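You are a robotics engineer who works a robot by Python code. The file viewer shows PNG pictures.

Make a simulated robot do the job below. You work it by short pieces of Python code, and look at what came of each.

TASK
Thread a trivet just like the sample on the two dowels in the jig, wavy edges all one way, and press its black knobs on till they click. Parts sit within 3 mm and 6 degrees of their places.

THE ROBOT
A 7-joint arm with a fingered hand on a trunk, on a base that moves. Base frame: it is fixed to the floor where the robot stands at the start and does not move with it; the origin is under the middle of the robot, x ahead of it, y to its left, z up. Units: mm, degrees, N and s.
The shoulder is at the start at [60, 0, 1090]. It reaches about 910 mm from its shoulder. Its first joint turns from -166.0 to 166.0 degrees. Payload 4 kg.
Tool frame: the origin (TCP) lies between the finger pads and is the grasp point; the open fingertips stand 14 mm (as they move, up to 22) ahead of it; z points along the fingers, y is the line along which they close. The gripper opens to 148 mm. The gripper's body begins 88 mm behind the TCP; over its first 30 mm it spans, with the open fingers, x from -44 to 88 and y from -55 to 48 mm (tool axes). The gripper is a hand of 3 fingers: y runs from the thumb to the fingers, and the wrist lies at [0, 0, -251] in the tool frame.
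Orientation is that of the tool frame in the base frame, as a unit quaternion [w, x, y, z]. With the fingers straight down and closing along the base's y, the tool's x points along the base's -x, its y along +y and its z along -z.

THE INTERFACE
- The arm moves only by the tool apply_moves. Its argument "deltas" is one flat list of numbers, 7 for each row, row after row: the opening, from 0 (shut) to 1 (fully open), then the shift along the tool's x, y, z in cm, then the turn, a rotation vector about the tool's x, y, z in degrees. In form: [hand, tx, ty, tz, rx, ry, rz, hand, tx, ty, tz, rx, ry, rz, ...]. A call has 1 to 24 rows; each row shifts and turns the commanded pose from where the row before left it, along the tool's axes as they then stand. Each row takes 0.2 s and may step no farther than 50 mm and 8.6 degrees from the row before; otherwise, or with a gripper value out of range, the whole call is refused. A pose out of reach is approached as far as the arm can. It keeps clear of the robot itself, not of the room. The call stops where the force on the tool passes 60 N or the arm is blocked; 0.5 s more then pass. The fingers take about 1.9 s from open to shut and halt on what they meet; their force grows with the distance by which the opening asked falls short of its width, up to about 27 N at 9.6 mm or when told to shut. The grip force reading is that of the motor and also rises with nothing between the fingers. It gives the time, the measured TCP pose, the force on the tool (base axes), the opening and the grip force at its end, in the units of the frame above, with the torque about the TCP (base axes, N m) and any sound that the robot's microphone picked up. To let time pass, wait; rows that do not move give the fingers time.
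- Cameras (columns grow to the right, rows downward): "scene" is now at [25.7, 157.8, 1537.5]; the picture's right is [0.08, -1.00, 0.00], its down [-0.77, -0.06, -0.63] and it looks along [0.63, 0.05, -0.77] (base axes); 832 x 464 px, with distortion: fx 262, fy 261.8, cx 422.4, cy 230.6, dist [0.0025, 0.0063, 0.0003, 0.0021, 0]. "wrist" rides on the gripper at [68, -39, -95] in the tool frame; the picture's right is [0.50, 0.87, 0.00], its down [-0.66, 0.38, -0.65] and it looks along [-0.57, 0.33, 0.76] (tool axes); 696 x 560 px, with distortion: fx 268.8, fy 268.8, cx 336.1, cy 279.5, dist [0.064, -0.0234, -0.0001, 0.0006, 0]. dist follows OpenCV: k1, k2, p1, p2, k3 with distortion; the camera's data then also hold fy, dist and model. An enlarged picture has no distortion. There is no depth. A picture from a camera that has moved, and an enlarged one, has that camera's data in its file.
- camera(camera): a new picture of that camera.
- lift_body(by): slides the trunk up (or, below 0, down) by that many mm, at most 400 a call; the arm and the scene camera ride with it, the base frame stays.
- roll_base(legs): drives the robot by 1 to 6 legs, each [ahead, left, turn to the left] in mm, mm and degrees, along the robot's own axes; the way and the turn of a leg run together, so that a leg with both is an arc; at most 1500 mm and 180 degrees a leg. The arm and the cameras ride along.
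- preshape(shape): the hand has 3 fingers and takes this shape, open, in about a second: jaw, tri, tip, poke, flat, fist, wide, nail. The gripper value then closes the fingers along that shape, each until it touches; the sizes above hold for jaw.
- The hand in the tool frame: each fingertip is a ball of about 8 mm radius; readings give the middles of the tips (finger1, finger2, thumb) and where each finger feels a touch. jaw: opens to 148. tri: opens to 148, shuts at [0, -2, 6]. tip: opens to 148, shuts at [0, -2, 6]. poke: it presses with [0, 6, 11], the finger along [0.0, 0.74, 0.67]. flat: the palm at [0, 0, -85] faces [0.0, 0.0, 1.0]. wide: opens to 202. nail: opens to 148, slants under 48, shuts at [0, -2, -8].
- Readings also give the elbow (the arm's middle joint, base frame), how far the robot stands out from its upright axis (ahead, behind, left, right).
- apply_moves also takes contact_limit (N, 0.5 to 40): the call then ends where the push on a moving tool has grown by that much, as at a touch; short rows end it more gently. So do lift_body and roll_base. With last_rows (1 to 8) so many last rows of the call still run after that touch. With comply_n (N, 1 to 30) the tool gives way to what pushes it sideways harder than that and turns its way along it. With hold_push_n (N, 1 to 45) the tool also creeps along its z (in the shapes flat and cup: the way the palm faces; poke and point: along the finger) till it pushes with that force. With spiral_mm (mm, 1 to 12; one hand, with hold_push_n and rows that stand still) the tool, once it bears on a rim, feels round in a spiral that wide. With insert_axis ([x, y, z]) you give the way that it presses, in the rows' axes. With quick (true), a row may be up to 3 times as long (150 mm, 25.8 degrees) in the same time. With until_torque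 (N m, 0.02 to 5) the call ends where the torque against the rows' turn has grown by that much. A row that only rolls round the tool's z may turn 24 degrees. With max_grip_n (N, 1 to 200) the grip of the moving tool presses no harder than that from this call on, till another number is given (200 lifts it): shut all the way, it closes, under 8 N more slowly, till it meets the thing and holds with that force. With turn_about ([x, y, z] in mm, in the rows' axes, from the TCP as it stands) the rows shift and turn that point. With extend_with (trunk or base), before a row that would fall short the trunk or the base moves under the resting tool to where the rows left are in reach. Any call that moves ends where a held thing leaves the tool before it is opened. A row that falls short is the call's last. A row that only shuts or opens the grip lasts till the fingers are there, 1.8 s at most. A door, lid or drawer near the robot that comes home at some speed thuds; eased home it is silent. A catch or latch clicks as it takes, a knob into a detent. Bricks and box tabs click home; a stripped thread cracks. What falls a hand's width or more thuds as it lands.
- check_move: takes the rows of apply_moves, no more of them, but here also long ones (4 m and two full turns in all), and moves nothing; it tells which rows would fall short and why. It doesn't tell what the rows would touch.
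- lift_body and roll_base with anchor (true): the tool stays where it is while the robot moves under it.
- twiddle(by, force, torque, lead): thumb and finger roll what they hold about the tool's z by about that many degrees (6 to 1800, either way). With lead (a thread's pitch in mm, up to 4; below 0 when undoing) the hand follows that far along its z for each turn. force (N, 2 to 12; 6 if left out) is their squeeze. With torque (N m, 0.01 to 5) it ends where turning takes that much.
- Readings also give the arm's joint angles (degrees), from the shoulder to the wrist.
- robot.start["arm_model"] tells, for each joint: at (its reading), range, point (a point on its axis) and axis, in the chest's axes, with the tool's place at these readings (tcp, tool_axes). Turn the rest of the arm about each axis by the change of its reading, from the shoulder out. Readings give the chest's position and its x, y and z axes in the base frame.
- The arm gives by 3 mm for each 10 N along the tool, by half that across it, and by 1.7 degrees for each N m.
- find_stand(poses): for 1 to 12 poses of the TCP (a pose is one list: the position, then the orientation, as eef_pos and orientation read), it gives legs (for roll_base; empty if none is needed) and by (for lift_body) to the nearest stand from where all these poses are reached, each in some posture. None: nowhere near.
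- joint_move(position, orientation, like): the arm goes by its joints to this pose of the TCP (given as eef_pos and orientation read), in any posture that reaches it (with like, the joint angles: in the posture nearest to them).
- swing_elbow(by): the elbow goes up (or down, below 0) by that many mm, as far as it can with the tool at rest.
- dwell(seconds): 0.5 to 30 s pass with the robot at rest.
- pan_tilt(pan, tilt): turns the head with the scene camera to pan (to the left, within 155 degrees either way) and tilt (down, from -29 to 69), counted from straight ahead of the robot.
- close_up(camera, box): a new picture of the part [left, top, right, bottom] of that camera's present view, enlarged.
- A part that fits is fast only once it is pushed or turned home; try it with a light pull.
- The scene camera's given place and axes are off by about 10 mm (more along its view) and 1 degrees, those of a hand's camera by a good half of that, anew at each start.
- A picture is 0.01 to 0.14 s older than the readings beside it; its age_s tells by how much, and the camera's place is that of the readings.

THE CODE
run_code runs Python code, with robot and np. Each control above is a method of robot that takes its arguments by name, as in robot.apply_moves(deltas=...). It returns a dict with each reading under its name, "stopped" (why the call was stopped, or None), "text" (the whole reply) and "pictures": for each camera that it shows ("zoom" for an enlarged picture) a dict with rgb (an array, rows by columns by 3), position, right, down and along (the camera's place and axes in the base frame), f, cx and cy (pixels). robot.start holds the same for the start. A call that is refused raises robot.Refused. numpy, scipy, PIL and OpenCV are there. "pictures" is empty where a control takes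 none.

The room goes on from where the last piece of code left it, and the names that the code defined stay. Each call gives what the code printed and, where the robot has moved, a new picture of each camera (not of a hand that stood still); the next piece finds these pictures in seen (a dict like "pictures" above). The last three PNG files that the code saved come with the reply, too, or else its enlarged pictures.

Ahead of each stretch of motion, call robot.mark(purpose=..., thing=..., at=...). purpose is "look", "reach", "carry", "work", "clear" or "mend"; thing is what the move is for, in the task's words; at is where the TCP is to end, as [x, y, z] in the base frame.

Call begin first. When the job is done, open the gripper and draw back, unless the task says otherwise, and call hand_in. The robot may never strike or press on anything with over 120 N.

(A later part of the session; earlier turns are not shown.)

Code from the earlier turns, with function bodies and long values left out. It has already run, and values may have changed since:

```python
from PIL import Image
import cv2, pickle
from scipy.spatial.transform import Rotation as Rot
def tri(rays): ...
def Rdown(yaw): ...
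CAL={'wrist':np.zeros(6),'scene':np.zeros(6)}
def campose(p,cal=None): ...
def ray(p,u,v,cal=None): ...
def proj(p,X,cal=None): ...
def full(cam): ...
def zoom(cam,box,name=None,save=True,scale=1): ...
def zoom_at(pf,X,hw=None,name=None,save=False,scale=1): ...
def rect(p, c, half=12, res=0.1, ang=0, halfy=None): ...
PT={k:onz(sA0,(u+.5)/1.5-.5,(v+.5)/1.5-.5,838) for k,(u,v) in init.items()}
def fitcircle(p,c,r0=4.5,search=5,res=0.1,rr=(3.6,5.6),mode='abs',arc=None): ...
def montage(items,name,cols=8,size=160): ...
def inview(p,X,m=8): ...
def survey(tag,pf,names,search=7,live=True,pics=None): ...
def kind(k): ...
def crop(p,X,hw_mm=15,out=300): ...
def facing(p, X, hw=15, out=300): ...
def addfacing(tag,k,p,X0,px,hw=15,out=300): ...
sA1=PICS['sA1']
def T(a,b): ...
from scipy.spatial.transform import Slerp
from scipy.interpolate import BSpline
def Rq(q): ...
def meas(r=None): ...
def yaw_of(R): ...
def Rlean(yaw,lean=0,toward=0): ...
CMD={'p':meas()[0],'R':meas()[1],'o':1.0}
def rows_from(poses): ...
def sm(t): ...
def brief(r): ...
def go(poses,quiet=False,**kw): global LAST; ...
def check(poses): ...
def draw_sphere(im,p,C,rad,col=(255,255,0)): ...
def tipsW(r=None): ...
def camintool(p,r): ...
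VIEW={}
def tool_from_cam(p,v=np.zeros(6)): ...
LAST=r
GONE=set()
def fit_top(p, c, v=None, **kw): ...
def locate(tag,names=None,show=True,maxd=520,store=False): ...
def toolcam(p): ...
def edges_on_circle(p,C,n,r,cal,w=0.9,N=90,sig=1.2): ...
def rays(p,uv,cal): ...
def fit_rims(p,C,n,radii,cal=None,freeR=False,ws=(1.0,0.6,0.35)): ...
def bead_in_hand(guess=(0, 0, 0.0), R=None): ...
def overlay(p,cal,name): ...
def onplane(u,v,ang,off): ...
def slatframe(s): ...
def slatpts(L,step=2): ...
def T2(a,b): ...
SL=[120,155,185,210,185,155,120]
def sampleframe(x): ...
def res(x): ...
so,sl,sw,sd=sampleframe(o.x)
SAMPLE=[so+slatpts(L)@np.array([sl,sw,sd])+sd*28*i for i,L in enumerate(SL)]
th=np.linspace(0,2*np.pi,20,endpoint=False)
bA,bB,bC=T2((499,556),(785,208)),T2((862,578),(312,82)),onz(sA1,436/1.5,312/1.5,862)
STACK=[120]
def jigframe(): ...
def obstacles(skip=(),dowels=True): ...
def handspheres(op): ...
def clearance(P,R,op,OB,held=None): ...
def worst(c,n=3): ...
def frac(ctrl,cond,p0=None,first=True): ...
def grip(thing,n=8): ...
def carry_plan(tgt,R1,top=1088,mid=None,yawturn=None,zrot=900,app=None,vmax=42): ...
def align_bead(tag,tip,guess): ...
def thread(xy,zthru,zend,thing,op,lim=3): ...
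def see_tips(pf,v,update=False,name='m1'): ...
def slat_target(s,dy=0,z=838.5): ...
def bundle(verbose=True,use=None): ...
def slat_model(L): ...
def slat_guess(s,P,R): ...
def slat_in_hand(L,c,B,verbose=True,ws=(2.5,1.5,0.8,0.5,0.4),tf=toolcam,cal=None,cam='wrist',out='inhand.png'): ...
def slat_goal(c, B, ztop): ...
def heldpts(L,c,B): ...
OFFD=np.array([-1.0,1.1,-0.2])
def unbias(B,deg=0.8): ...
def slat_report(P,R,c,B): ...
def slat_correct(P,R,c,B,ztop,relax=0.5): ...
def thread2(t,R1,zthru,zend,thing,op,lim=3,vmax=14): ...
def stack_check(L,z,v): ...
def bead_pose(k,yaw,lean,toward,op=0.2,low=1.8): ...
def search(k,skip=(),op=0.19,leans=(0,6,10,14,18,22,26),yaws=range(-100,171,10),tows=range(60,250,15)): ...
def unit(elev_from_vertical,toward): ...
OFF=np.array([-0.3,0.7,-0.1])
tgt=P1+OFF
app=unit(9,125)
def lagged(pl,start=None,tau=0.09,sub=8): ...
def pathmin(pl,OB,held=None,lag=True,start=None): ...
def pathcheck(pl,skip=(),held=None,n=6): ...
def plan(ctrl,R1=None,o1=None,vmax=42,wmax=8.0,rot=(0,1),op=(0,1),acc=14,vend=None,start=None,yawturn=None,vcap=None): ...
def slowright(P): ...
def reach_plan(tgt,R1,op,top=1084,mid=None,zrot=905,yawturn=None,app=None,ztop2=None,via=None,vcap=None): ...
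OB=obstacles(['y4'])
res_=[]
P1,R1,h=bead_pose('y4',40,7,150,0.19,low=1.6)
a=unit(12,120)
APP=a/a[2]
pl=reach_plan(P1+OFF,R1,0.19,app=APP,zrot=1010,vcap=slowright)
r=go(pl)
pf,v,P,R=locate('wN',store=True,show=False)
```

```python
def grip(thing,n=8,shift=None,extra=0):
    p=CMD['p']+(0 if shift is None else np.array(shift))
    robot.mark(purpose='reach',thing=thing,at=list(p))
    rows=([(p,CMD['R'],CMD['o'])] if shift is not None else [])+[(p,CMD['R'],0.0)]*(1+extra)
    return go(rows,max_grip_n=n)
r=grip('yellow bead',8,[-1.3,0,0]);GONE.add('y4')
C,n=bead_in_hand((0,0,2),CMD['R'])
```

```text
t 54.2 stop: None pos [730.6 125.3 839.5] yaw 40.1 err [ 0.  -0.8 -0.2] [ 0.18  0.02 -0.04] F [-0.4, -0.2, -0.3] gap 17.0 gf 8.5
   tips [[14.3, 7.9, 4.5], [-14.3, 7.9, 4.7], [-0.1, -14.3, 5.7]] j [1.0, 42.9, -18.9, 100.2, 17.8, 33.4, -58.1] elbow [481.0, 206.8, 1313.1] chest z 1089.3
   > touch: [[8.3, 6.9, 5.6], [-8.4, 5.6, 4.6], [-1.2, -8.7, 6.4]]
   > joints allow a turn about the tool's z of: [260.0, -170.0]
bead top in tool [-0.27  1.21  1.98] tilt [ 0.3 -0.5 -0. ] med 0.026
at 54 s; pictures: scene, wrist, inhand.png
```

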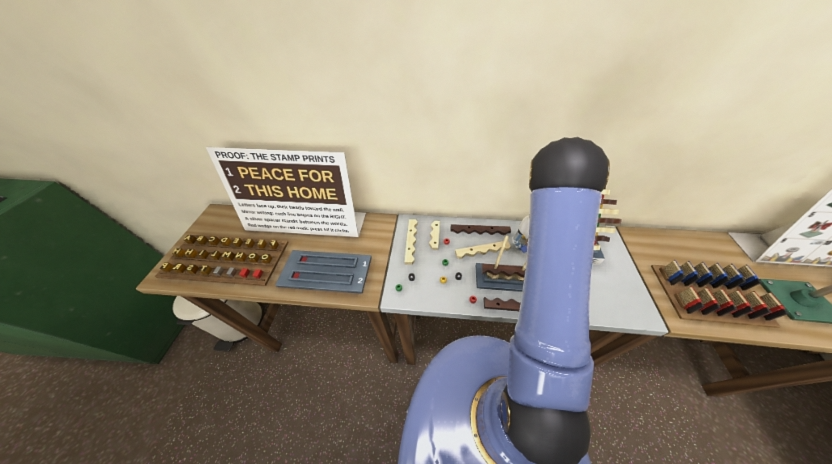

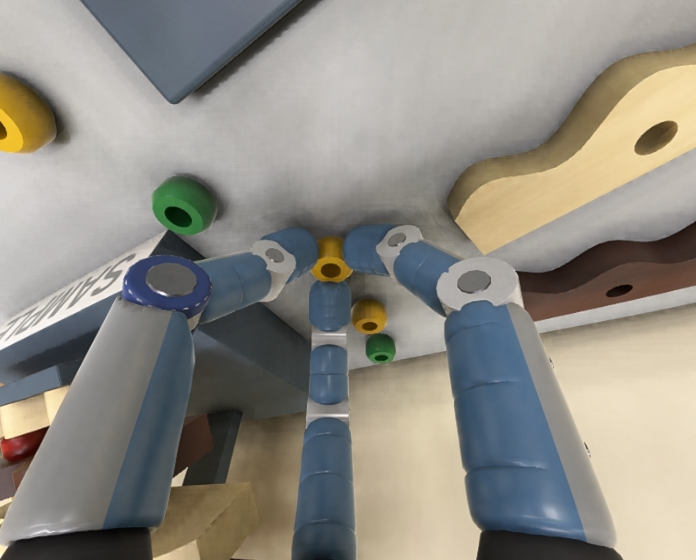

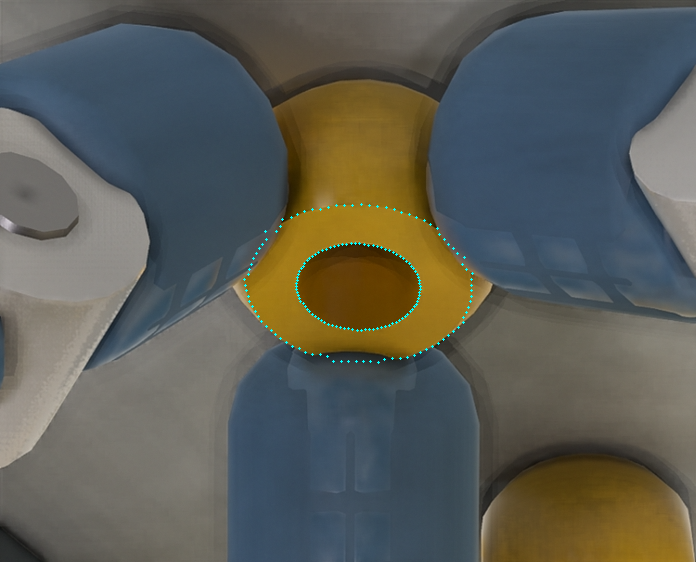

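```python
def Rz(d): return Rot.from_rotvec([0,0,np.radians(d)]).as_matrix()
def upright(R,n):
    m=R@n;ax=np.cross(m,[0,0,1.]);return Rot.from_rotvec(ax/max(np.linalg.norm(ax),1e-9)*np.arccos(np.clip(m[2],-1,1))).as_matrix()@R
def bead_goal(tip,C,n,R1,gap):
    t=PT[tip]-R1@(C-n*9);t[2]=PT[tip][2]+gap-(R1@(C-n*14))[2];return t
def carry_plan(tgt,R1,top=1088,mid=None,yawturn=None,zrot=900,app=None,vmax=42,vcap=None,first=70):
    p0=CMD['p'];tgt=np.array(tgt,float);app=np.array([0,0,1.]) if app is None else np.array(app,float)
    ctrl=[p0+app*first]+(mid or [p0+app*(top-p0[2])])+[[tgt[0],tgt[1],top+4],tgt]
    a=frac(ctrl,lambda P:P[:,2]>zrot)
    return plan(ctrl,R1,None,rot=(a,0.95),vend=6,acc=10,yawturn=yawturn,vmax=vmax,vcap=vcap)
def beadpts(C,n):
    a=np.cross(n,[0,1,0.]);a/=np.linalg.norm(a);b=np.cross(n,a);return np.array([C+10*(np.cos(t_)*a+np.sin(t_)*b)-n*z for t_ in th for z in(0,14)])
R1=upright(CMD['R'],n);t=bead_goal('tipL',C,n,R1,16)+OFFD
pl=carry_plan(t,R1,app=APP,vcap=slowright);b=pathcheck(pl,held=beadpts(C,n))
if min(x[0] for x in b.values())>5:
    robot.mark(purpose='carry',thing='yellow bead',at=[t[0],t[1],950])
    r=go(pl)
    corr,P,R,C,n=align_bead('wO','tipL',C)
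```

```text
18 rows; clearance [('cam-dowel', 8.4, '~z867'), ('fing-sample', 9.7, '~z849'), ('palm-sample', 11.6, '~z840'), ('fing-lMid', 11.7, '~z840'), ('fing-g3', 13.1, '~z840'), ('fing-y3', 16.8, '~z840')]
t 58.3 stop: None pos [ 597.4  226.2 1057.6] yaw 40.1 err [-1.  -0.8  0. ] [-0.31  0.   -0.04] F [0.6, -0.3, 0.4] gap 16.5 gf 7.6
   tips [[12.3, 7.9, 5.1], [-14.3, 7.9, 4.7], [-0.1, -14.3, 5.7]] j [-23.0, 2.6, -23.6, 115.2, -4.4, 57.7, -27.6] elbow [274.1, 195.3, 1423.2] chest z 1089.3
   > touch: [[7.7, 7.7, 6.4], [-9.1, 5.9, 5.2], [-1.0, -8.6, 6.1]]
   > joints allow a turn about the tool's z of: [200.0, -140.0]
wO n 11 res {'r4': 0.05, 'g2': 0.01, 'g3': 0.08, 'y2': 0.09, 'dFRb': 0.02, 'dFara': 0.04, 'lMida': 0.04, 'lMidb': 0.02, 'lLefta': 0.03, 'lShorta': 0.05, 'lShortb': 0.04} v [-0.66  0.4  -0.1   0.    0.07 -0.  ]
   vision tcp [ 599.36  225.86 1058.29] yaw 40.04 tilt [ 5.37 -3.77] cmd-vis [-0.98  1.13 -0.73] read-vis [-1.96  0.34 -0.69]
bead top in tool [-0.55  1.46  2.41] tilt [ 1.2  0.4 -0.1] med 0.022
tip seen [ 600.46  226.43 1025.86] r 2.17 n 71 map [ 600.67  226.34 1025.86]
corr [-0.67  0.39 -0.  ] gap above tip 16.1
at 58 s; pictures: scene, wrist, inhand.png
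```

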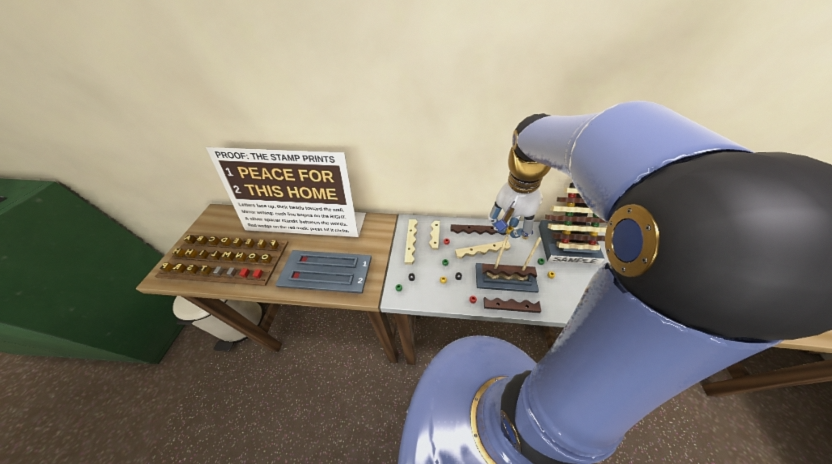

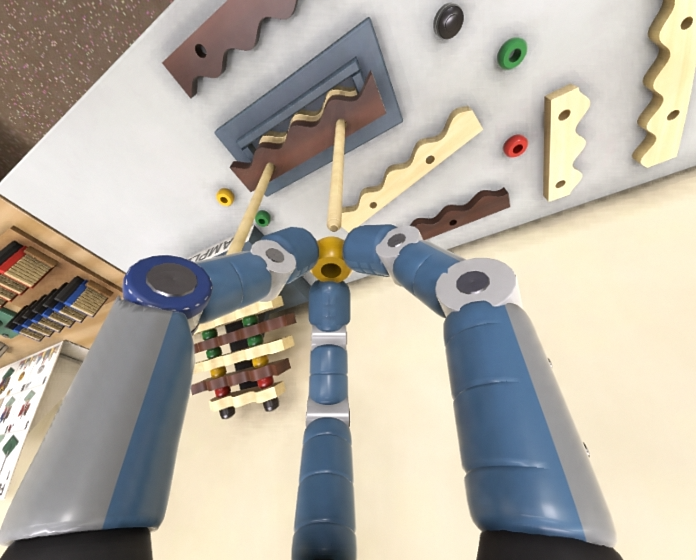

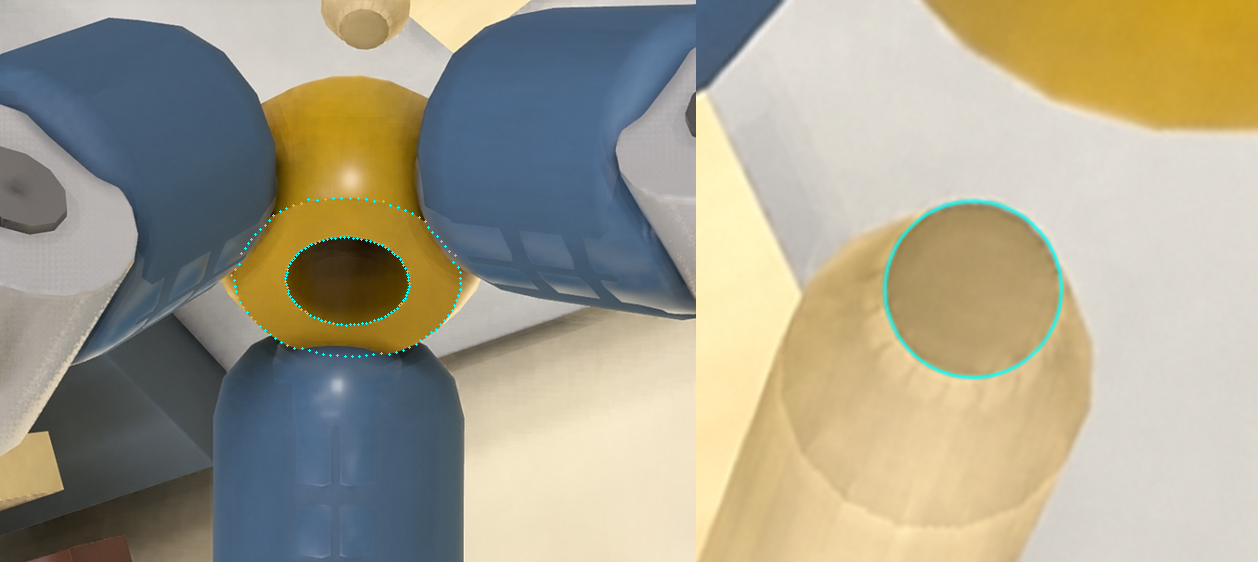

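```python
def draw_stack(p,cal,z0,pitch=28,name='m1.png',scale=1.5):
    im=cv2.resize(p['rgb'],None,fx=scale,fy=scale,interpolation=cv2.INTER_CUBIC);cj,e,w=jigframe()
    for i,L in enumerate(STACK):
        xs=np.linspace(-L/2,L/2,80);o=np.r_[np.c_[xs,15+5*np.cos(2*np.pi*xs/40)],[[L/2,-11],[-L/2,-11]]]
        X=np.array([cj[0],cj[1],z0+pitch*i])+o[:,:1]*e+o[:,1:]*w
        uv=(proj(p,X,cal)+.5)*scale-.5
        for u,v_ in uv[:80:2]:cv2.circle(im,(int(u*16),int(v_*16)),16,(255,0,255),-1,cv2.LINE_AA,4)
    Image.fromarray(im).save(name)
pf,v,P,R=locate('wO2',show=False)
draw_stack(zoom('wrist',[210,50,410,210]),{'wrist':CAL['wrist']+v},848)
draw_stack(zoom('scene',[468,250,548,295]),{'scene':CAL['scene']+VIEW['sA']},848,name='m2.png')
print(worst(clearance(np.r_[P[:2],951],R,0.2,obstacles()),4))
```

```text
wO2 n 11 res {'r4': 0.05, 'g2': 0.01, 'g3': 0.08, 'y2': 0.08, 'dFRb': 0.01, 'dFara': 0.04, 'lMida': 0.04, 'lMidb': 0.02, 'lLefta': 0.03, 'lShorta': 0.05, 'lShortb': 0.04} v [-0.66  0.41 -0.1   0.    0.07 -0.  ]
   vision tcp [ 599.37  225.86 1058.29] yaw 40.04 tilt [ 5.37 -3.77] cmd-vis [-0.98  1.13 -0.73] read-vis [-1.97  0.34 -0.69]
[('fing-dowel', 9.6), ('palm-dowel', 10.6), ('wrist-dowel', 37.8), ('cam-dowel', 64.0)]
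at 58 s; pictures: m1.png, m2.png
```

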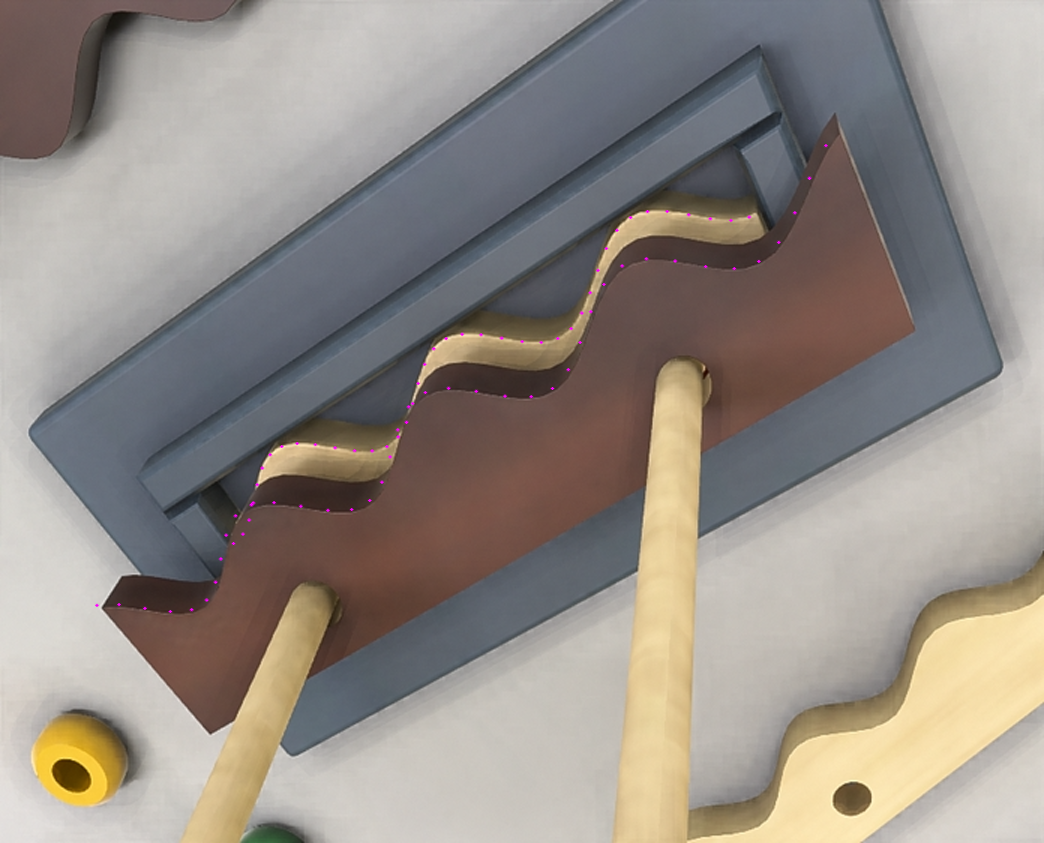

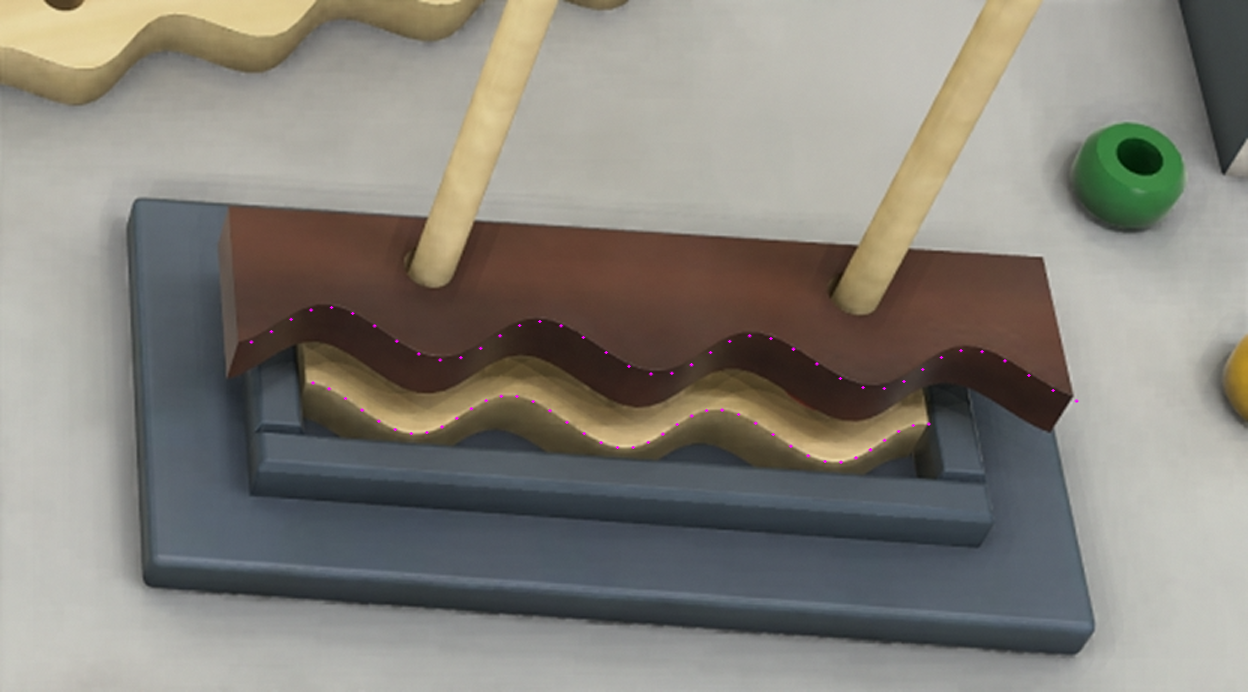

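```python
def bead_thread(corr,P,thing,zend=951,op=0.2,relax=0.5):
    off=(CMD['p']-P);t=CMD['p']+corr+(OFFD-off)*relax*[1,1,0]
    return thread2(t,CMD['R'],1025,zend,thing,op)
ok=bead_thread(corr,P,'yellow bead')
OB=obstacles(['y3']);res_=[]
for yaw in (-10,-5,0,5,10):
  for lean in (12,13,14,15):
    for tw in (80,90,100,110):
      P1,R1,h=bead_pose('y3',yaw,lean,tw,0.185,low=1.4);c=clearance(P1,R1,0.185,OB);res_.append((round(min(c.values()),1),yaw,lean,tw,worst(c,3),h.round(1).tolist()))
for lean in (12,13,14,15):
    for x in sorted([x for x in res_ if x[2]==lean],key=lambda x:-x[0])[:3]:print(x)
```

```text
through: F [-0.3, 0.0, -1.4] z 1024.6
down: F [-0.3, 0.0, -0.4] pos [597.9, 226.7, 950.3] None
t 63.5 stop: None pos [598.  227.  950.4] yaw 40.1 err [ 0.3 -0.4 -0.6] [-0.31  0.   -0.04] F [0.2, 0.4, -1.0] gap 29.4 gf 0.2
   tips [[18.8, 11.7, 5.5], [-19.6, 11.1, 5.9], [0.0, -23.6, 6.1]] j [-23.4, 13.4, -25.7, 124.8, 1.7, 38.3, -32.0] elbow [326.4, 228.8, 1410.8] chest z 1089.2
   > mean force: [-0.18, -0.04, 0.05]
   > joints allow a turn about the tool's z of: [260.0, -150.0]
(np.float64(5.3), 0, 12, 90, [('palm-sample', 5.3), ('fing-dFar', 7.0), ('fing-sample', 7.3)], [9.4, 17.2, 13.3])
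(np.float64(5.3), 5, 12, 90, [('palm-sample', 5.3), ('fing-dFar', 5.3), ('fing-box', 10.1)], [9.4, 17.2, 13.9])
(np.float64(5.3), 5, 12, 100, [('palm-sample', 5.3), ('fing-dFar', 5.4), ('fing-sample', 8.1)], [9.4, 17.2, 12.7])
(np.float64(6.7), 0, 13, 90, [('fing-dFar', 6.7), ('palm-sample', 6.9), ('fing-sample', 8.3)], [9.4, 17.9, 13.6])
(np.float64(6.6), 0, 13, 80, [('palm-sample', 6.6), ('fing-dFar', 6.7), ('fing-box', 9.0)], [9.4, 17.7, 14.8])
(np.float64(6.5), -5, 13, 80, [('palm-sample', 6.5), ('fing-sample', 7.4), ('fing-box', 8.0)], [9.4, 17.8, 14.2])
(np.float64(7.5), -5, 14, 80, [('wall', 7.5), ('palm-sample', 8.1), ('fing-dFar', 8.4)], [9.4, 18.5, 14.6])
(np.float64(6.4), 0, 14, 100, [('fing-dFar', 6.4), ('fing-sample', 6.8), ('palm-sample', 8.3)], [9.4, 18.4, 12.5])
(np.float64(6.3), 0, 14, 80, [('fing-dFar', 6.3), ('wall', 7.5), ('palm-sample', 8.4)], [9.4, 18.4, 15.2])
(np.float64(7.3), -5, 15, 90, [('fing-sample', 7.3), ('fing-dFar', 8.0), ('fing-box', 9.4)], [9.4, 19.1, 13.5])
(np.float64(6.1), -5, 15, 80, [('wall', 6.1), ('fing-dFar', 8.0), ('fing-box', 8.9)], [9.4, 19.1, 15.0])
(np.float64(6.1), 0, 15, 100, [('fing-dFar', 6.1), ('fing-sample', 7.9), ('palm-sample', 10.1)], [9.4, 19.0, 12.7])
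at 64 s; pictures: scene, wrist
```

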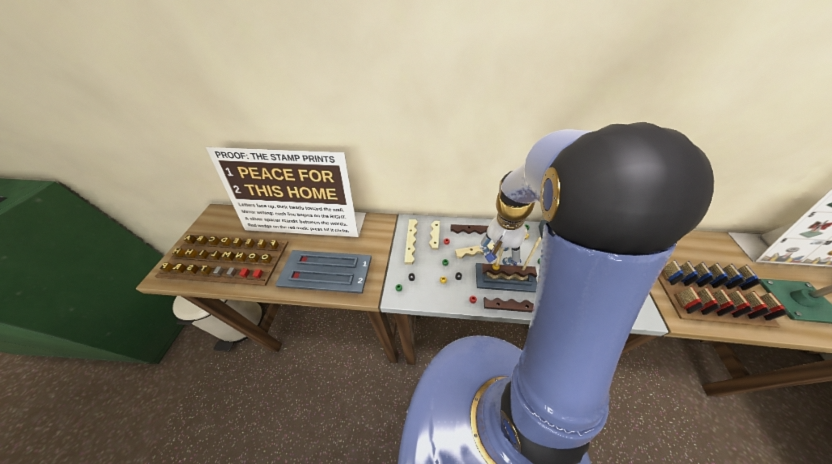

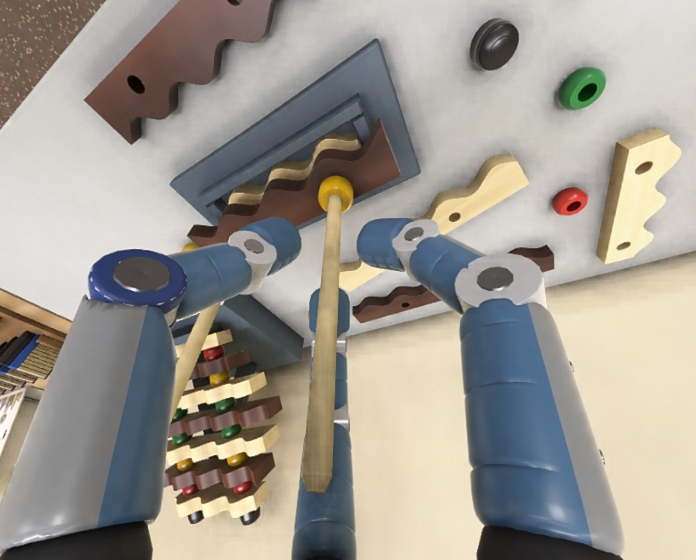

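```python
pf,v,P,R=locate('wP',show=False)
def draw_sample(p,cal,name,scale=1.5,x=None):
    so,sl,sw,sd=sampleframe(XS if x is None else x)
    im=cv2.resize(p['rgb'],None,fx=scale,fy=scale,interpolation=cv2.INTER_CUBIC)
    for i,L in enumerate(SL):
        top=15+5*np.cos(np.pi*L/40)
        X=np.array([so+sd*(28*i+z)+sl*L/2+sw*y for y,z in((top,0),(top,-14),(-11,-14),(-11,0))])
        uv=(proj(p,X,cal)+.5)*scale-.5;cv2.polylines(im,[np.round(uv*16).astype(np.int32)],True,(255,0,255),1,cv2.LINE_AA,4)
    for X in (bA,bC):
        uv=(proj(p,[X,X-[0,0,40]],cal)+.5)*scale-.5;cv2.polylines(im,[np.round(uv*16).astype(np.int32)],False,(0,255,255),1,cv2.LINE_AA,4)
    Image.fromarray(im).save(name)
XS=np.array([743.4,-11.6,883.8,7.9,41.])
pS1=zoom('wrist',[140,290,330,540]);cS1={'wrist':CAL['wrist']+v}
draw_sample(pS1,cS1,'m1.png')
draw_sample(sA1,{'scene':CAL['scene']+VIEW['sA']},'m2.png')
```

```text
wP n 7 res {'r4': 0.06, 'g2': 0.04, 'dFRb': 0.02, 'dFarb': 0.08, 'lMida': 0.03, 'lShorta': 0.07, 'lShortb': 0.05} v [-1.   -0.84  1.18  0.03  0.09  0.02]
   vision tcp [599.04 226.09 950.62] yaw 40.03 tilt [ 5.39 -3.74] cmd-vis [-1.33  1.28  0.38] read-vis [-1.04  0.91 -0.22]
at 64 s; pictures: m1.png, m2.png
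```

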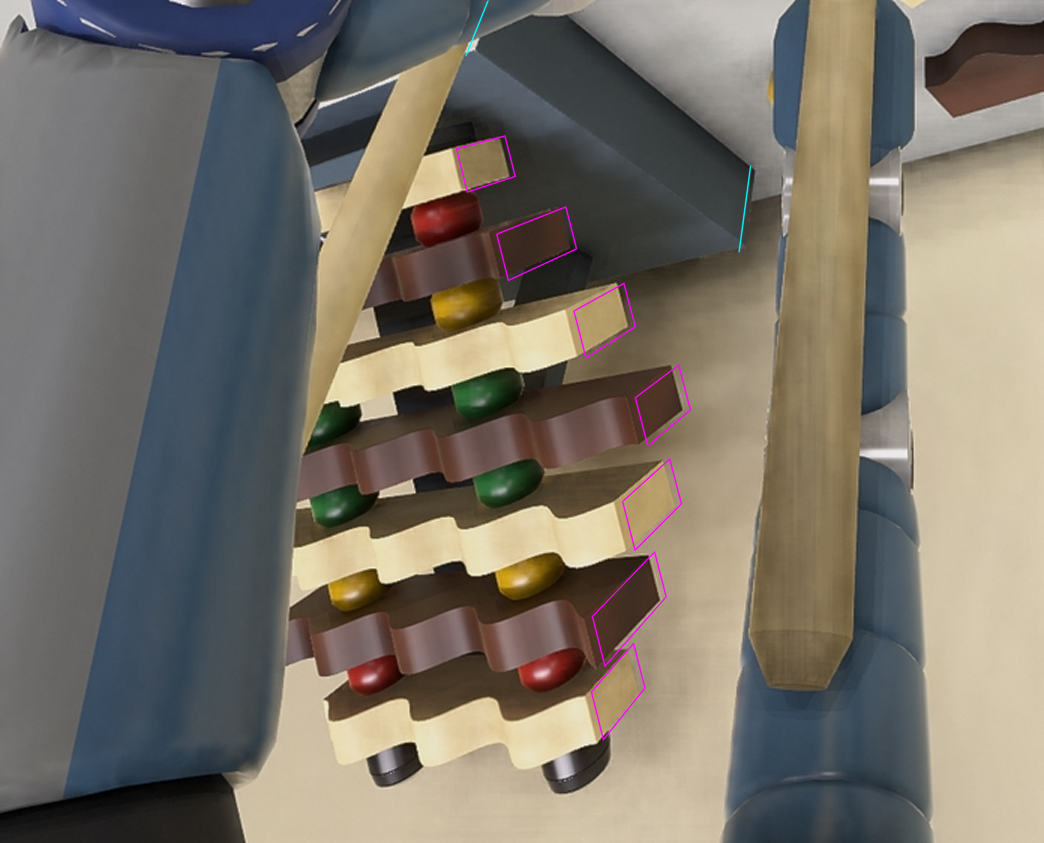

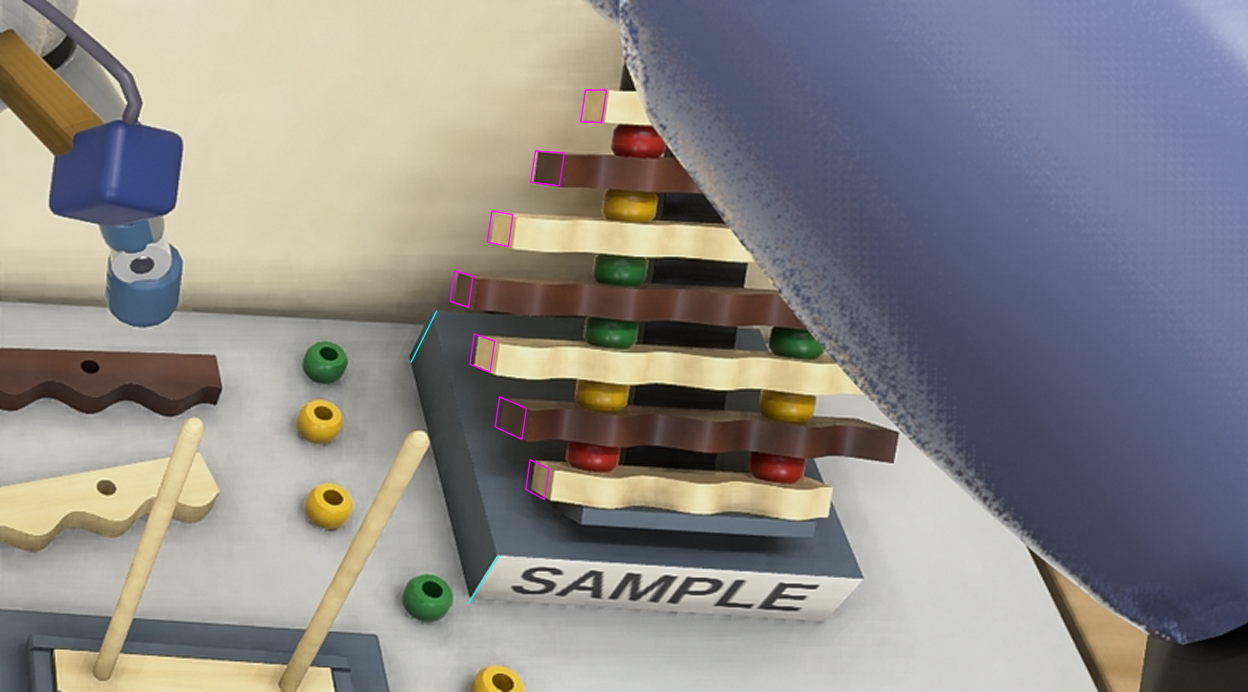

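```python
SAMPLE=[s-sl*1.3 for s in SAMPLE]
OB=obstacles(['y3']);res_=[]
P1,R1,h=bead_pose('y3',2,11.5,92,0.185,low=1.5);print(P1,h,worst(clearance(P1,R1,0.185,OB),4))
for el,az in [(14,90),(14,110),(14,130),(18,100),(18,120),(18,135),(22,110),(22,125),(26,115)]:
    a=unit(el,az);pl=reach_plan(P1+OFF,R1,0.185,app=a/a[2],zrot=1010,vcap=slowright);b=pathmin(pl,OB);b.pop('palm-dowel',0);res_.append((sum(sorted(x[0] for x in b.values())[:4]),el,az,[(k,)+b[k] for k in sorted(b,key=lambda k:b[k][0])[:4]]))
res_.sort(key=lambda x:-x[0])
for x in res_[:6]:print(x)
```

```text
[785.01215041 130.95612552 841.62449365] [ 9.5        16.98989085 13.24494542] [('palm-sample', 5.8), ('fing-dFar', 6.5), ('fing-sample', 8.4), ('fing-box', 9.2)]
(28.5, 14, 90, [('palm-sample', 5.8, 'z841'), ('fing-dFar', 6.5, 'z841'), ('fing-sample', 7.8, 'z864'), ('fing-dowel', 8.4, '~z980')])
(28.5, 18, 100, [('palm-sample', 5.8, 'z841'), ('fing-dFar', 6.5, 'z841'), ('fing-sample', 7.8, 'z864'), ('fing-dowel', 8.4, '~z980')])
(27.7, 22, 110, [('palm-sample', 5.8, 'z841'), ('fing-dFar', 6.5, 'z841'), ('fing-sample', 7.0, 'z884'), ('fing-dowel', 8.4, '~z980')])
(27.7, 26, 115, [('palm-sample', 5.8, 'z841'), ('fing-dFar', 6.5, 'z841'), ('fing-sample', 7.0, '~z881'), ('fing-dowel', 8.4, '~z965')])
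(25.6, 14, 110, [('fing-sample', 4.9, 'z885'), ('palm-sample', 5.8, 'z841'), ('fing-dFar', 6.5, 'z841'), ('fing-dowel', 8.4, '~z990')])
(24.0, 18, 120, [('fing-sample', 3.3, '~z884'), ('palm-sample', 5.8, 'z841'), ('fing-dFar', 6.5, 'z841'), ('fing-dowel', 8.4, '~z965')])
at 64 s; pictures: none, as the robot has not moved
```

```python
a=unit(18,98);APP=a/a[2];OFFR=np.array([-1.5,0.9,0.1])
pl=reach_plan(P1+OFFR,R1,0.185,app=APP,zrot=1010,vcap=slowright);check(pl)
robot.mark(purpose='reach',thing='yellow bead',at=list(P1))
r=go(pl)
pf,v,P,R=locate('wQ',store=True,show=False)
print('tcp - wanted',(P-P1).round(2),'tips over table',[round((P+R@np.array(t_))[2]-822.5,1) for t_ in r['fingertips']],r['stands out'],r['moment'])
zoom('scene',[490,175,590,250],'g',scale=1.3);
```

```text
20 rows: every row is in reach
fingertips at the last pose, as now bent (base frame): [[795.0, 149.0, 832.0], [795.0, 110.0, 840.0], [761.0, 129.0, 836.0]]
t 67.9 stop: None pos [783.7 130.8 840.8] yaw 1.9 err [ 0.2 -1.1 -0.9] [-0.2   0.19 -0.06] F [0.6, -0.9, -0.9] gap 28.2 gf 0.0
   tips [[19.4, 10.2, 4.7], [-19.1, 10.8, 6.0], [0.3, -21.8, 6.1]] j [-5.8, 54.7, -26.4, 78.9, 12.6, 50.0, -9.6] elbow [512.0, 243.6, 1258.1] chest z 1089.6
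   > joints allow a turn about the tool's z of: [210.0, -200.0]
wQ n 3 res {'g3': 0.01, 'g4': 0.01, 'y3': 0.01} v [ 0.02 -0.13  1.01  0.    0.01 -0.02]
   vision tcp [784.15 129.93 842.02] yaw 1.96 tilt [  0.19 -11.42] cmd-vis [-0.64  1.92 -0.3 ] read-vis [-0.45  0.87 -1.22]
tcp - wanted [-0.86 -1.02  0.4 ] tips over table [np.float64(11.0), np.float64(17.4), np.float64(13.6)] [660.0, 339.0, 334.0, 286.0] [0.03, 0.03, -0.01]
at 68 s; pictures: scene, wrist, g.png
```

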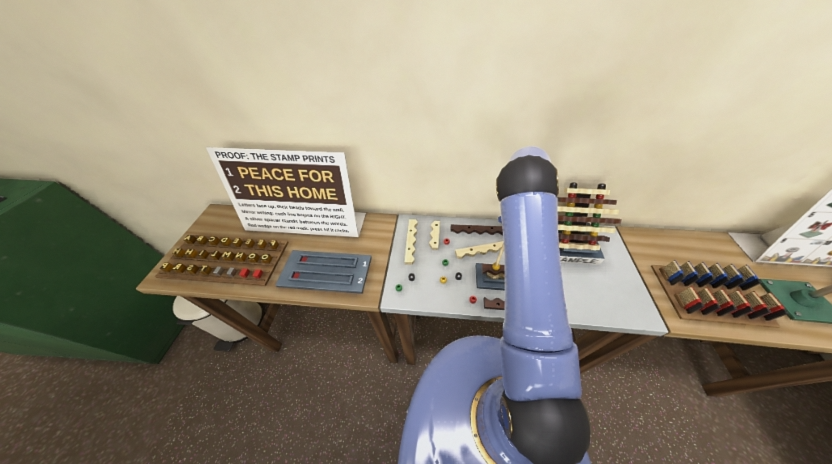

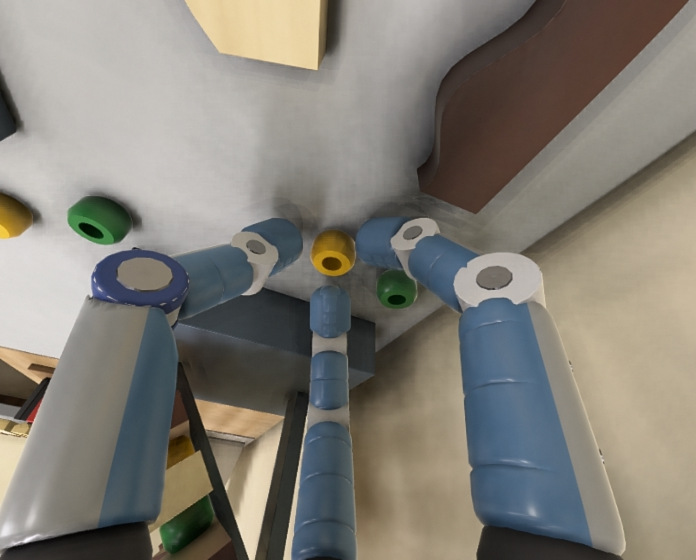

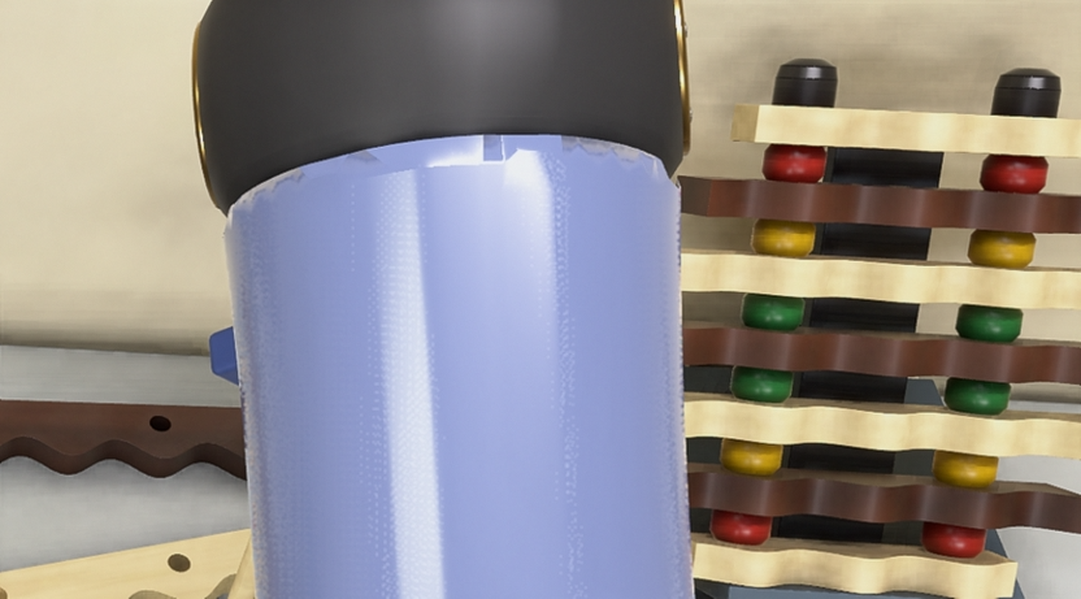

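```python
r=grip('yellow bead',8,[0.7,1.0,-2.3]);GONE.add('y3')
C,n=bead_in_hand((0,1,2),CMD['R'])
```

```text
t 69.2 stop: None pos [785.7 130.  841.7] yaw 1.9 err [ 1.5 -2.9  2.3] [-0.28  0.11 -0.06] F [-0.1, -0.4, 5.4] gap 16.8 gf 7.4
   tips [[14.0, 8.0, 5.0], [-12.5, 5.4, 3.9], [0.3, -14.2, 5.3]] j [-5.8, 54.8, -26.4, 78.7, 12.6, 50.0, -9.5] elbow [517.3, 244.9, 1255.2] chest z 1089.6
   > touch: [[9.0, 5.5, 7.0], [-8.9, 5.6, 9.9], [-0.1, -7.8, 5.4]]
   > joints allow a turn about the tool's z of: [210.0, -200.0]
bead top in tool [-0.03  2.24  4.79] tilt [-3.7  2.   0.9] med 0.046
at 69 s; pictures: scene, wrist, inhand.png
```

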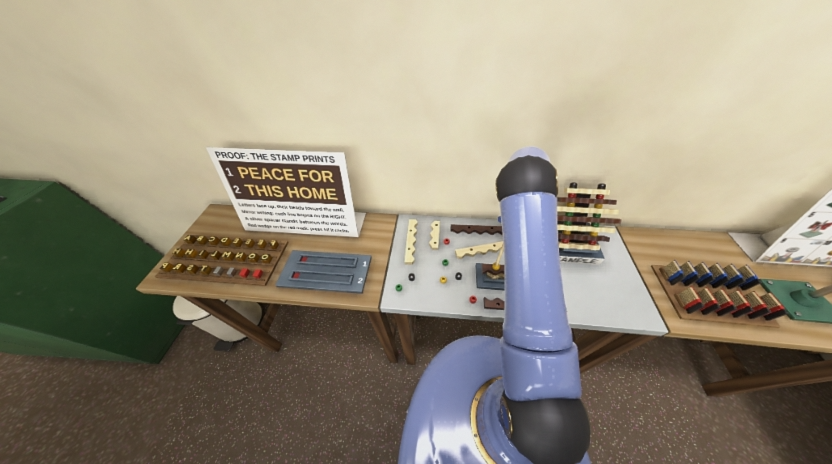

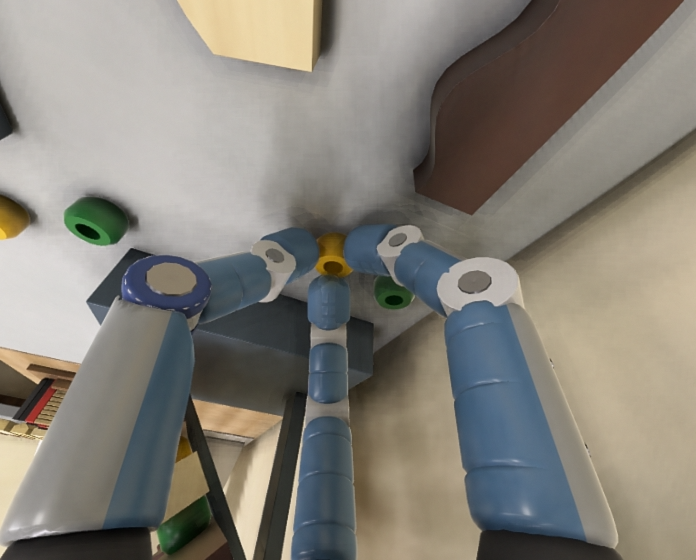

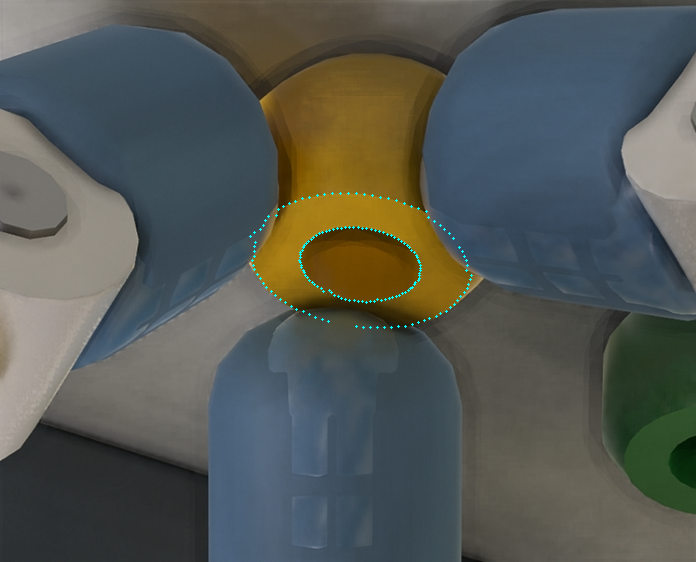

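```python
pf,v,P,R=locate('wR',names=['g3','g4','y2'],show=True)
print('tips over table',[round((P+R@np.array(t_))[2]-822.5,1) for t_ in LAST['fingertips']],LAST['moment'])
print('bead top world',P+R@C,'was',PT['y3'],'normal',R@n)
```

```text
wR n 2 res {'g3': 0.01, 'g4': 0.01} v [ 0.   -0.13  1.15  0.    0.01 -0.01]
   vision tcp [785.18 130.85 841.56] yaw 1.96 tilt [  0.25 -11.47] cmd-vis [-0.96  2.01 -2.13] read-vis [ 0.52 -0.85  0.14]
tips over table [np.float64(11.3), np.float64(17.7), np.float64(13.8)] [-0.06, -0.06, -0.03]
bead top world [787.43955943 129.93998565 836.86411076] was [785.05389746 129.76064661 836.5       ] normal [ 0.03995544 -0.06506535  0.99708077]
at 69 s; pictures: loc.png
```

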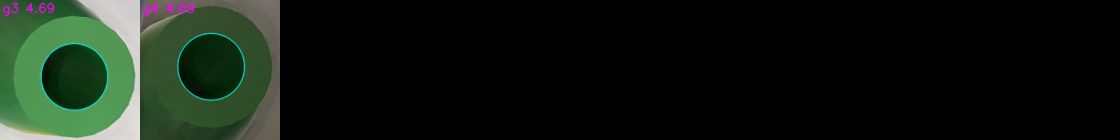

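```python
robot.mark(purpose='mend',thing='yellow bead',at=list(CMD['p']))
t=CMD['p']+[0.8,0.5,-0.3]
r=go([(t,CMD['R'],0.16)]*3)
pf,v,P,R=locate('wS',names=['g3','g4'],show=False)
print('tips over table',[round((P+R@np.array(t_))[2]-822.5,1) for t_ in LAST['fingertips']],LAST['moment'])
C,n=bead_in_hand((0,1,3),R);print('bead top world',P+R@C,'normal',R@n,'tips centre',P+R@[0,0,6])
```

```text
t 71.2 stop: None pos [785.7 133.2 840. ] yaw 1.9 err [ 0.7 -0.2  0.9] [-0.28  0.11 -0.06] F [0.3, -1.9, 2.1] gap 22.4 gf 0.1
   tips [[13.5, 8.2, 3.9], [-15.8, 9.3, 5.2], [0.5, -15.7, 4.8]] j [-5.9, 55.1, -26.3, 78.4, 12.6, 50.1, -9.3] elbow [513.9, 245.0, 1257.4] chest z 1089.6
   > mean force: [-0.03, -0.84, 2.58]
   > touch: [-, [-12.0, 6.2, 8.8], -]
   > joints allow a turn about the tool's z of: [210.0, -200.0]
wS n 2 res {'g3': 0.01, 'g4': 0.01} v [ 2.12 -0.28  0.07  0.    0.02  0.03]
   vision tcp [785.9  131.72 840.64] yaw 1.95 tilt [  0.24 -11.44] cmd-vis [-0.89  1.64 -1.51] read-vis [-0.2   1.48 -0.64]
tips over table [np.float64(11.6), np.float64(16.2), np.float64(13.4)] [-0.03, -0.04, 0.0]
bead top in tool [-3.11 -4.85  1.31] tilt [ 0.7  3.7 -0. ] med 0.122
bead top world [781.16243244 128.24131278 839.98386938] normal [0.06499995 0.01379194 0.99778995] tips centre [785.9281583  130.51909149 834.75646794]
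at 71 s; pictures: scene, wrist, inhand.png
```

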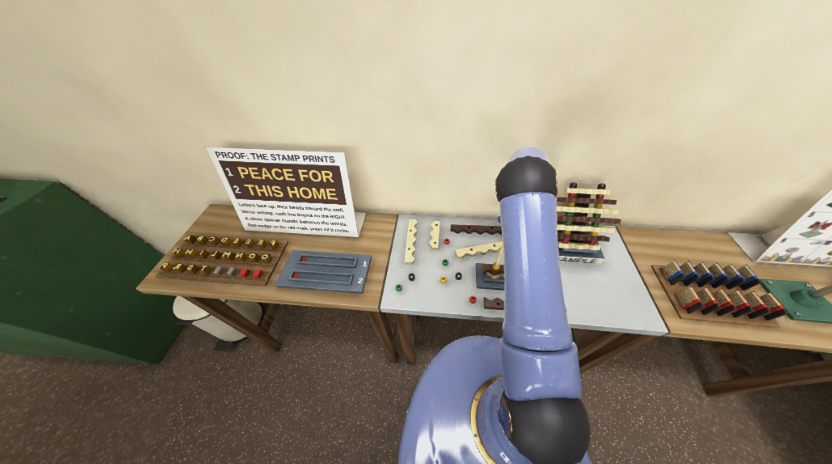

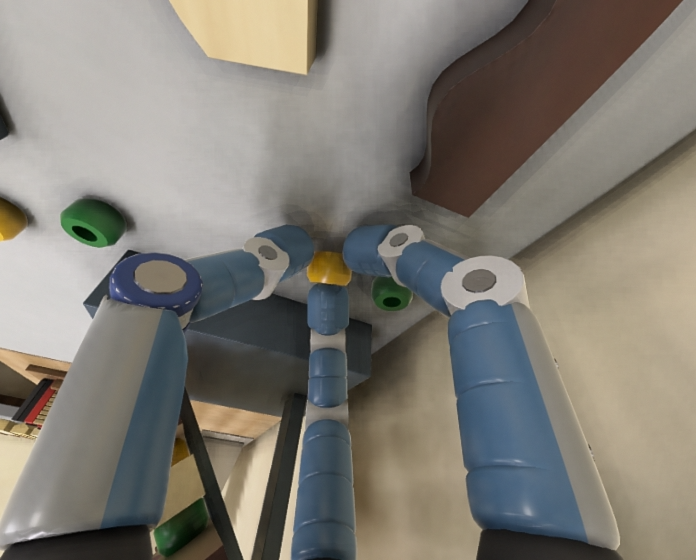

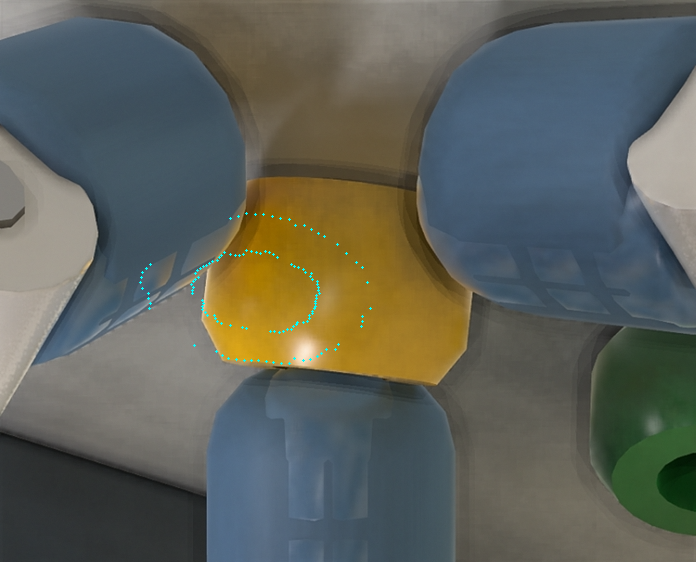

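```python
pf=full('wrist');p=zoom_at(toolcam(pf),np.array([-2,0,4.]),name='g',save=True,scale=1.5)
pz=toolcam(zoom_at(toolcam(pf),np.array([0,1,3.])))
o,d1=ray(pz,232,363);_,d2=ray(pz,437,385)
m=np.cross(d1,d2);m/=np.linalg.norm(m);m=R@m;m*=np.sign(m[2]);print('top normal',m.round(3),'tilt',np.degrees(np.arccos(m[2])).round(1),'toward',np.degrees(np.arctan2(m[1],m[0])).round(0))
# distance from the width at the widest part
_,e1=ray(pz,201,318);_,e2=ray(pz,468,345);D=20/np.linalg.norm(e1-e2);_,e3=ray(pz,335,374);top=P+R@(o+e3*D);print(D,'top centre',top.round(1),'bottom centre',(top-14*m).round(1))
```

```text
top normal [ 0.302 -0.528  0.794] tilt 37.5 toward -60.0
121.07801778719848 top centre [788.9 127.6 843.3] bottom centre [784.7 134.9 832.2]
at 71 s; pictures: g.png
```

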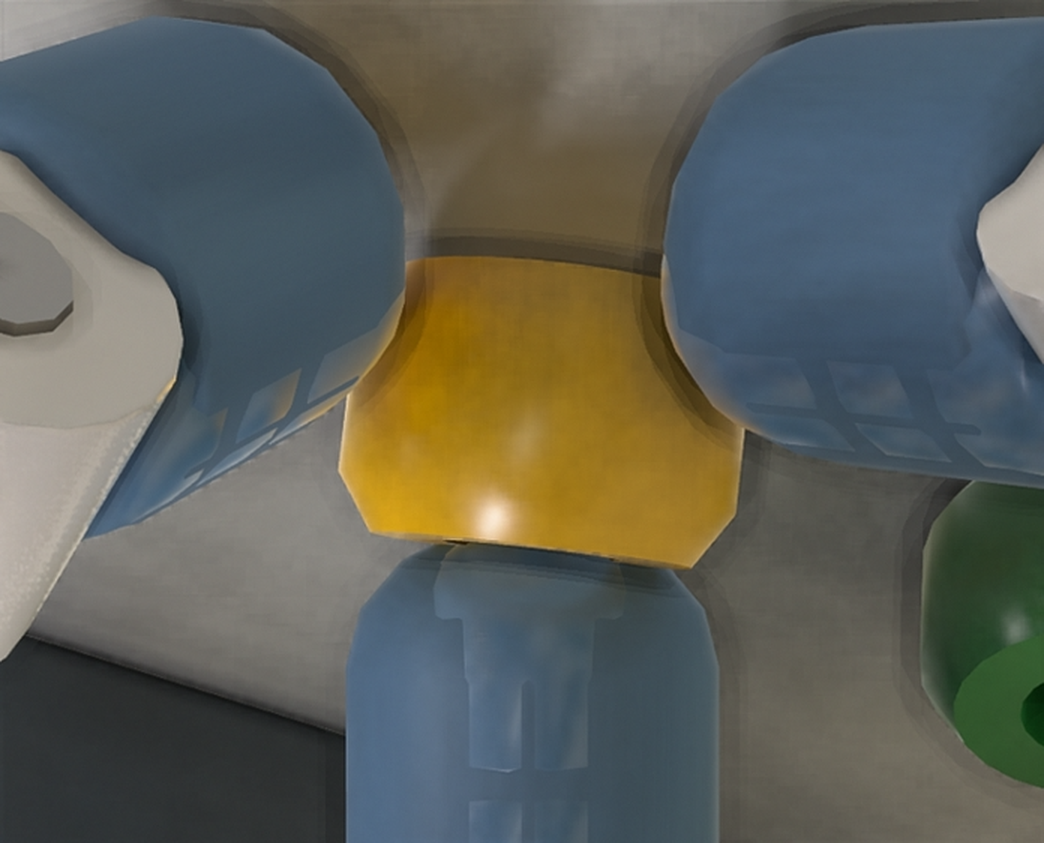

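```python
d=np.array([np.cos(np.radians(125)),np.sin(np.radians(125)),0]);p0=CMD['p'].copy()
robot.mark(purpose='mend',thing='yellow bead',at=list(p0+d*4.5+[0,0,5]))
rows=[(p0+d*4.5*s+np.array([0,0,5*s]),CMD['R'],0.16) for s in (0.25,0.5,0.75,1,1)]
r=go(rows)
zoom_at(toolcam(full('wrist')),np.array([0,1,3.]),name='g',save=True);
```

```text
t 72.7 stop: None pos [783.  136.6 844.5] yaw 1.9 err [ 0.6 -0.4  0.4] [-0.2   0.19 -0.06] F [0.6, -0.1, 0.1] gap 22.8 gf 0.0
   tips [[15.4, 9.2, 4.4], [-15.5, 9.5, 5.9], [0.8, -19.4, 6.2]] j [-6.4, 54.2, -26.4, 79.3, 12.5, 50.1, -9.1] elbow [512.0, 245.8, 1261.5] chest z 1089.6
   > joints allow a turn about the tool's z of: [210.0, -200.0]
at 73 s; pictures: scene, wrist, g.png
```

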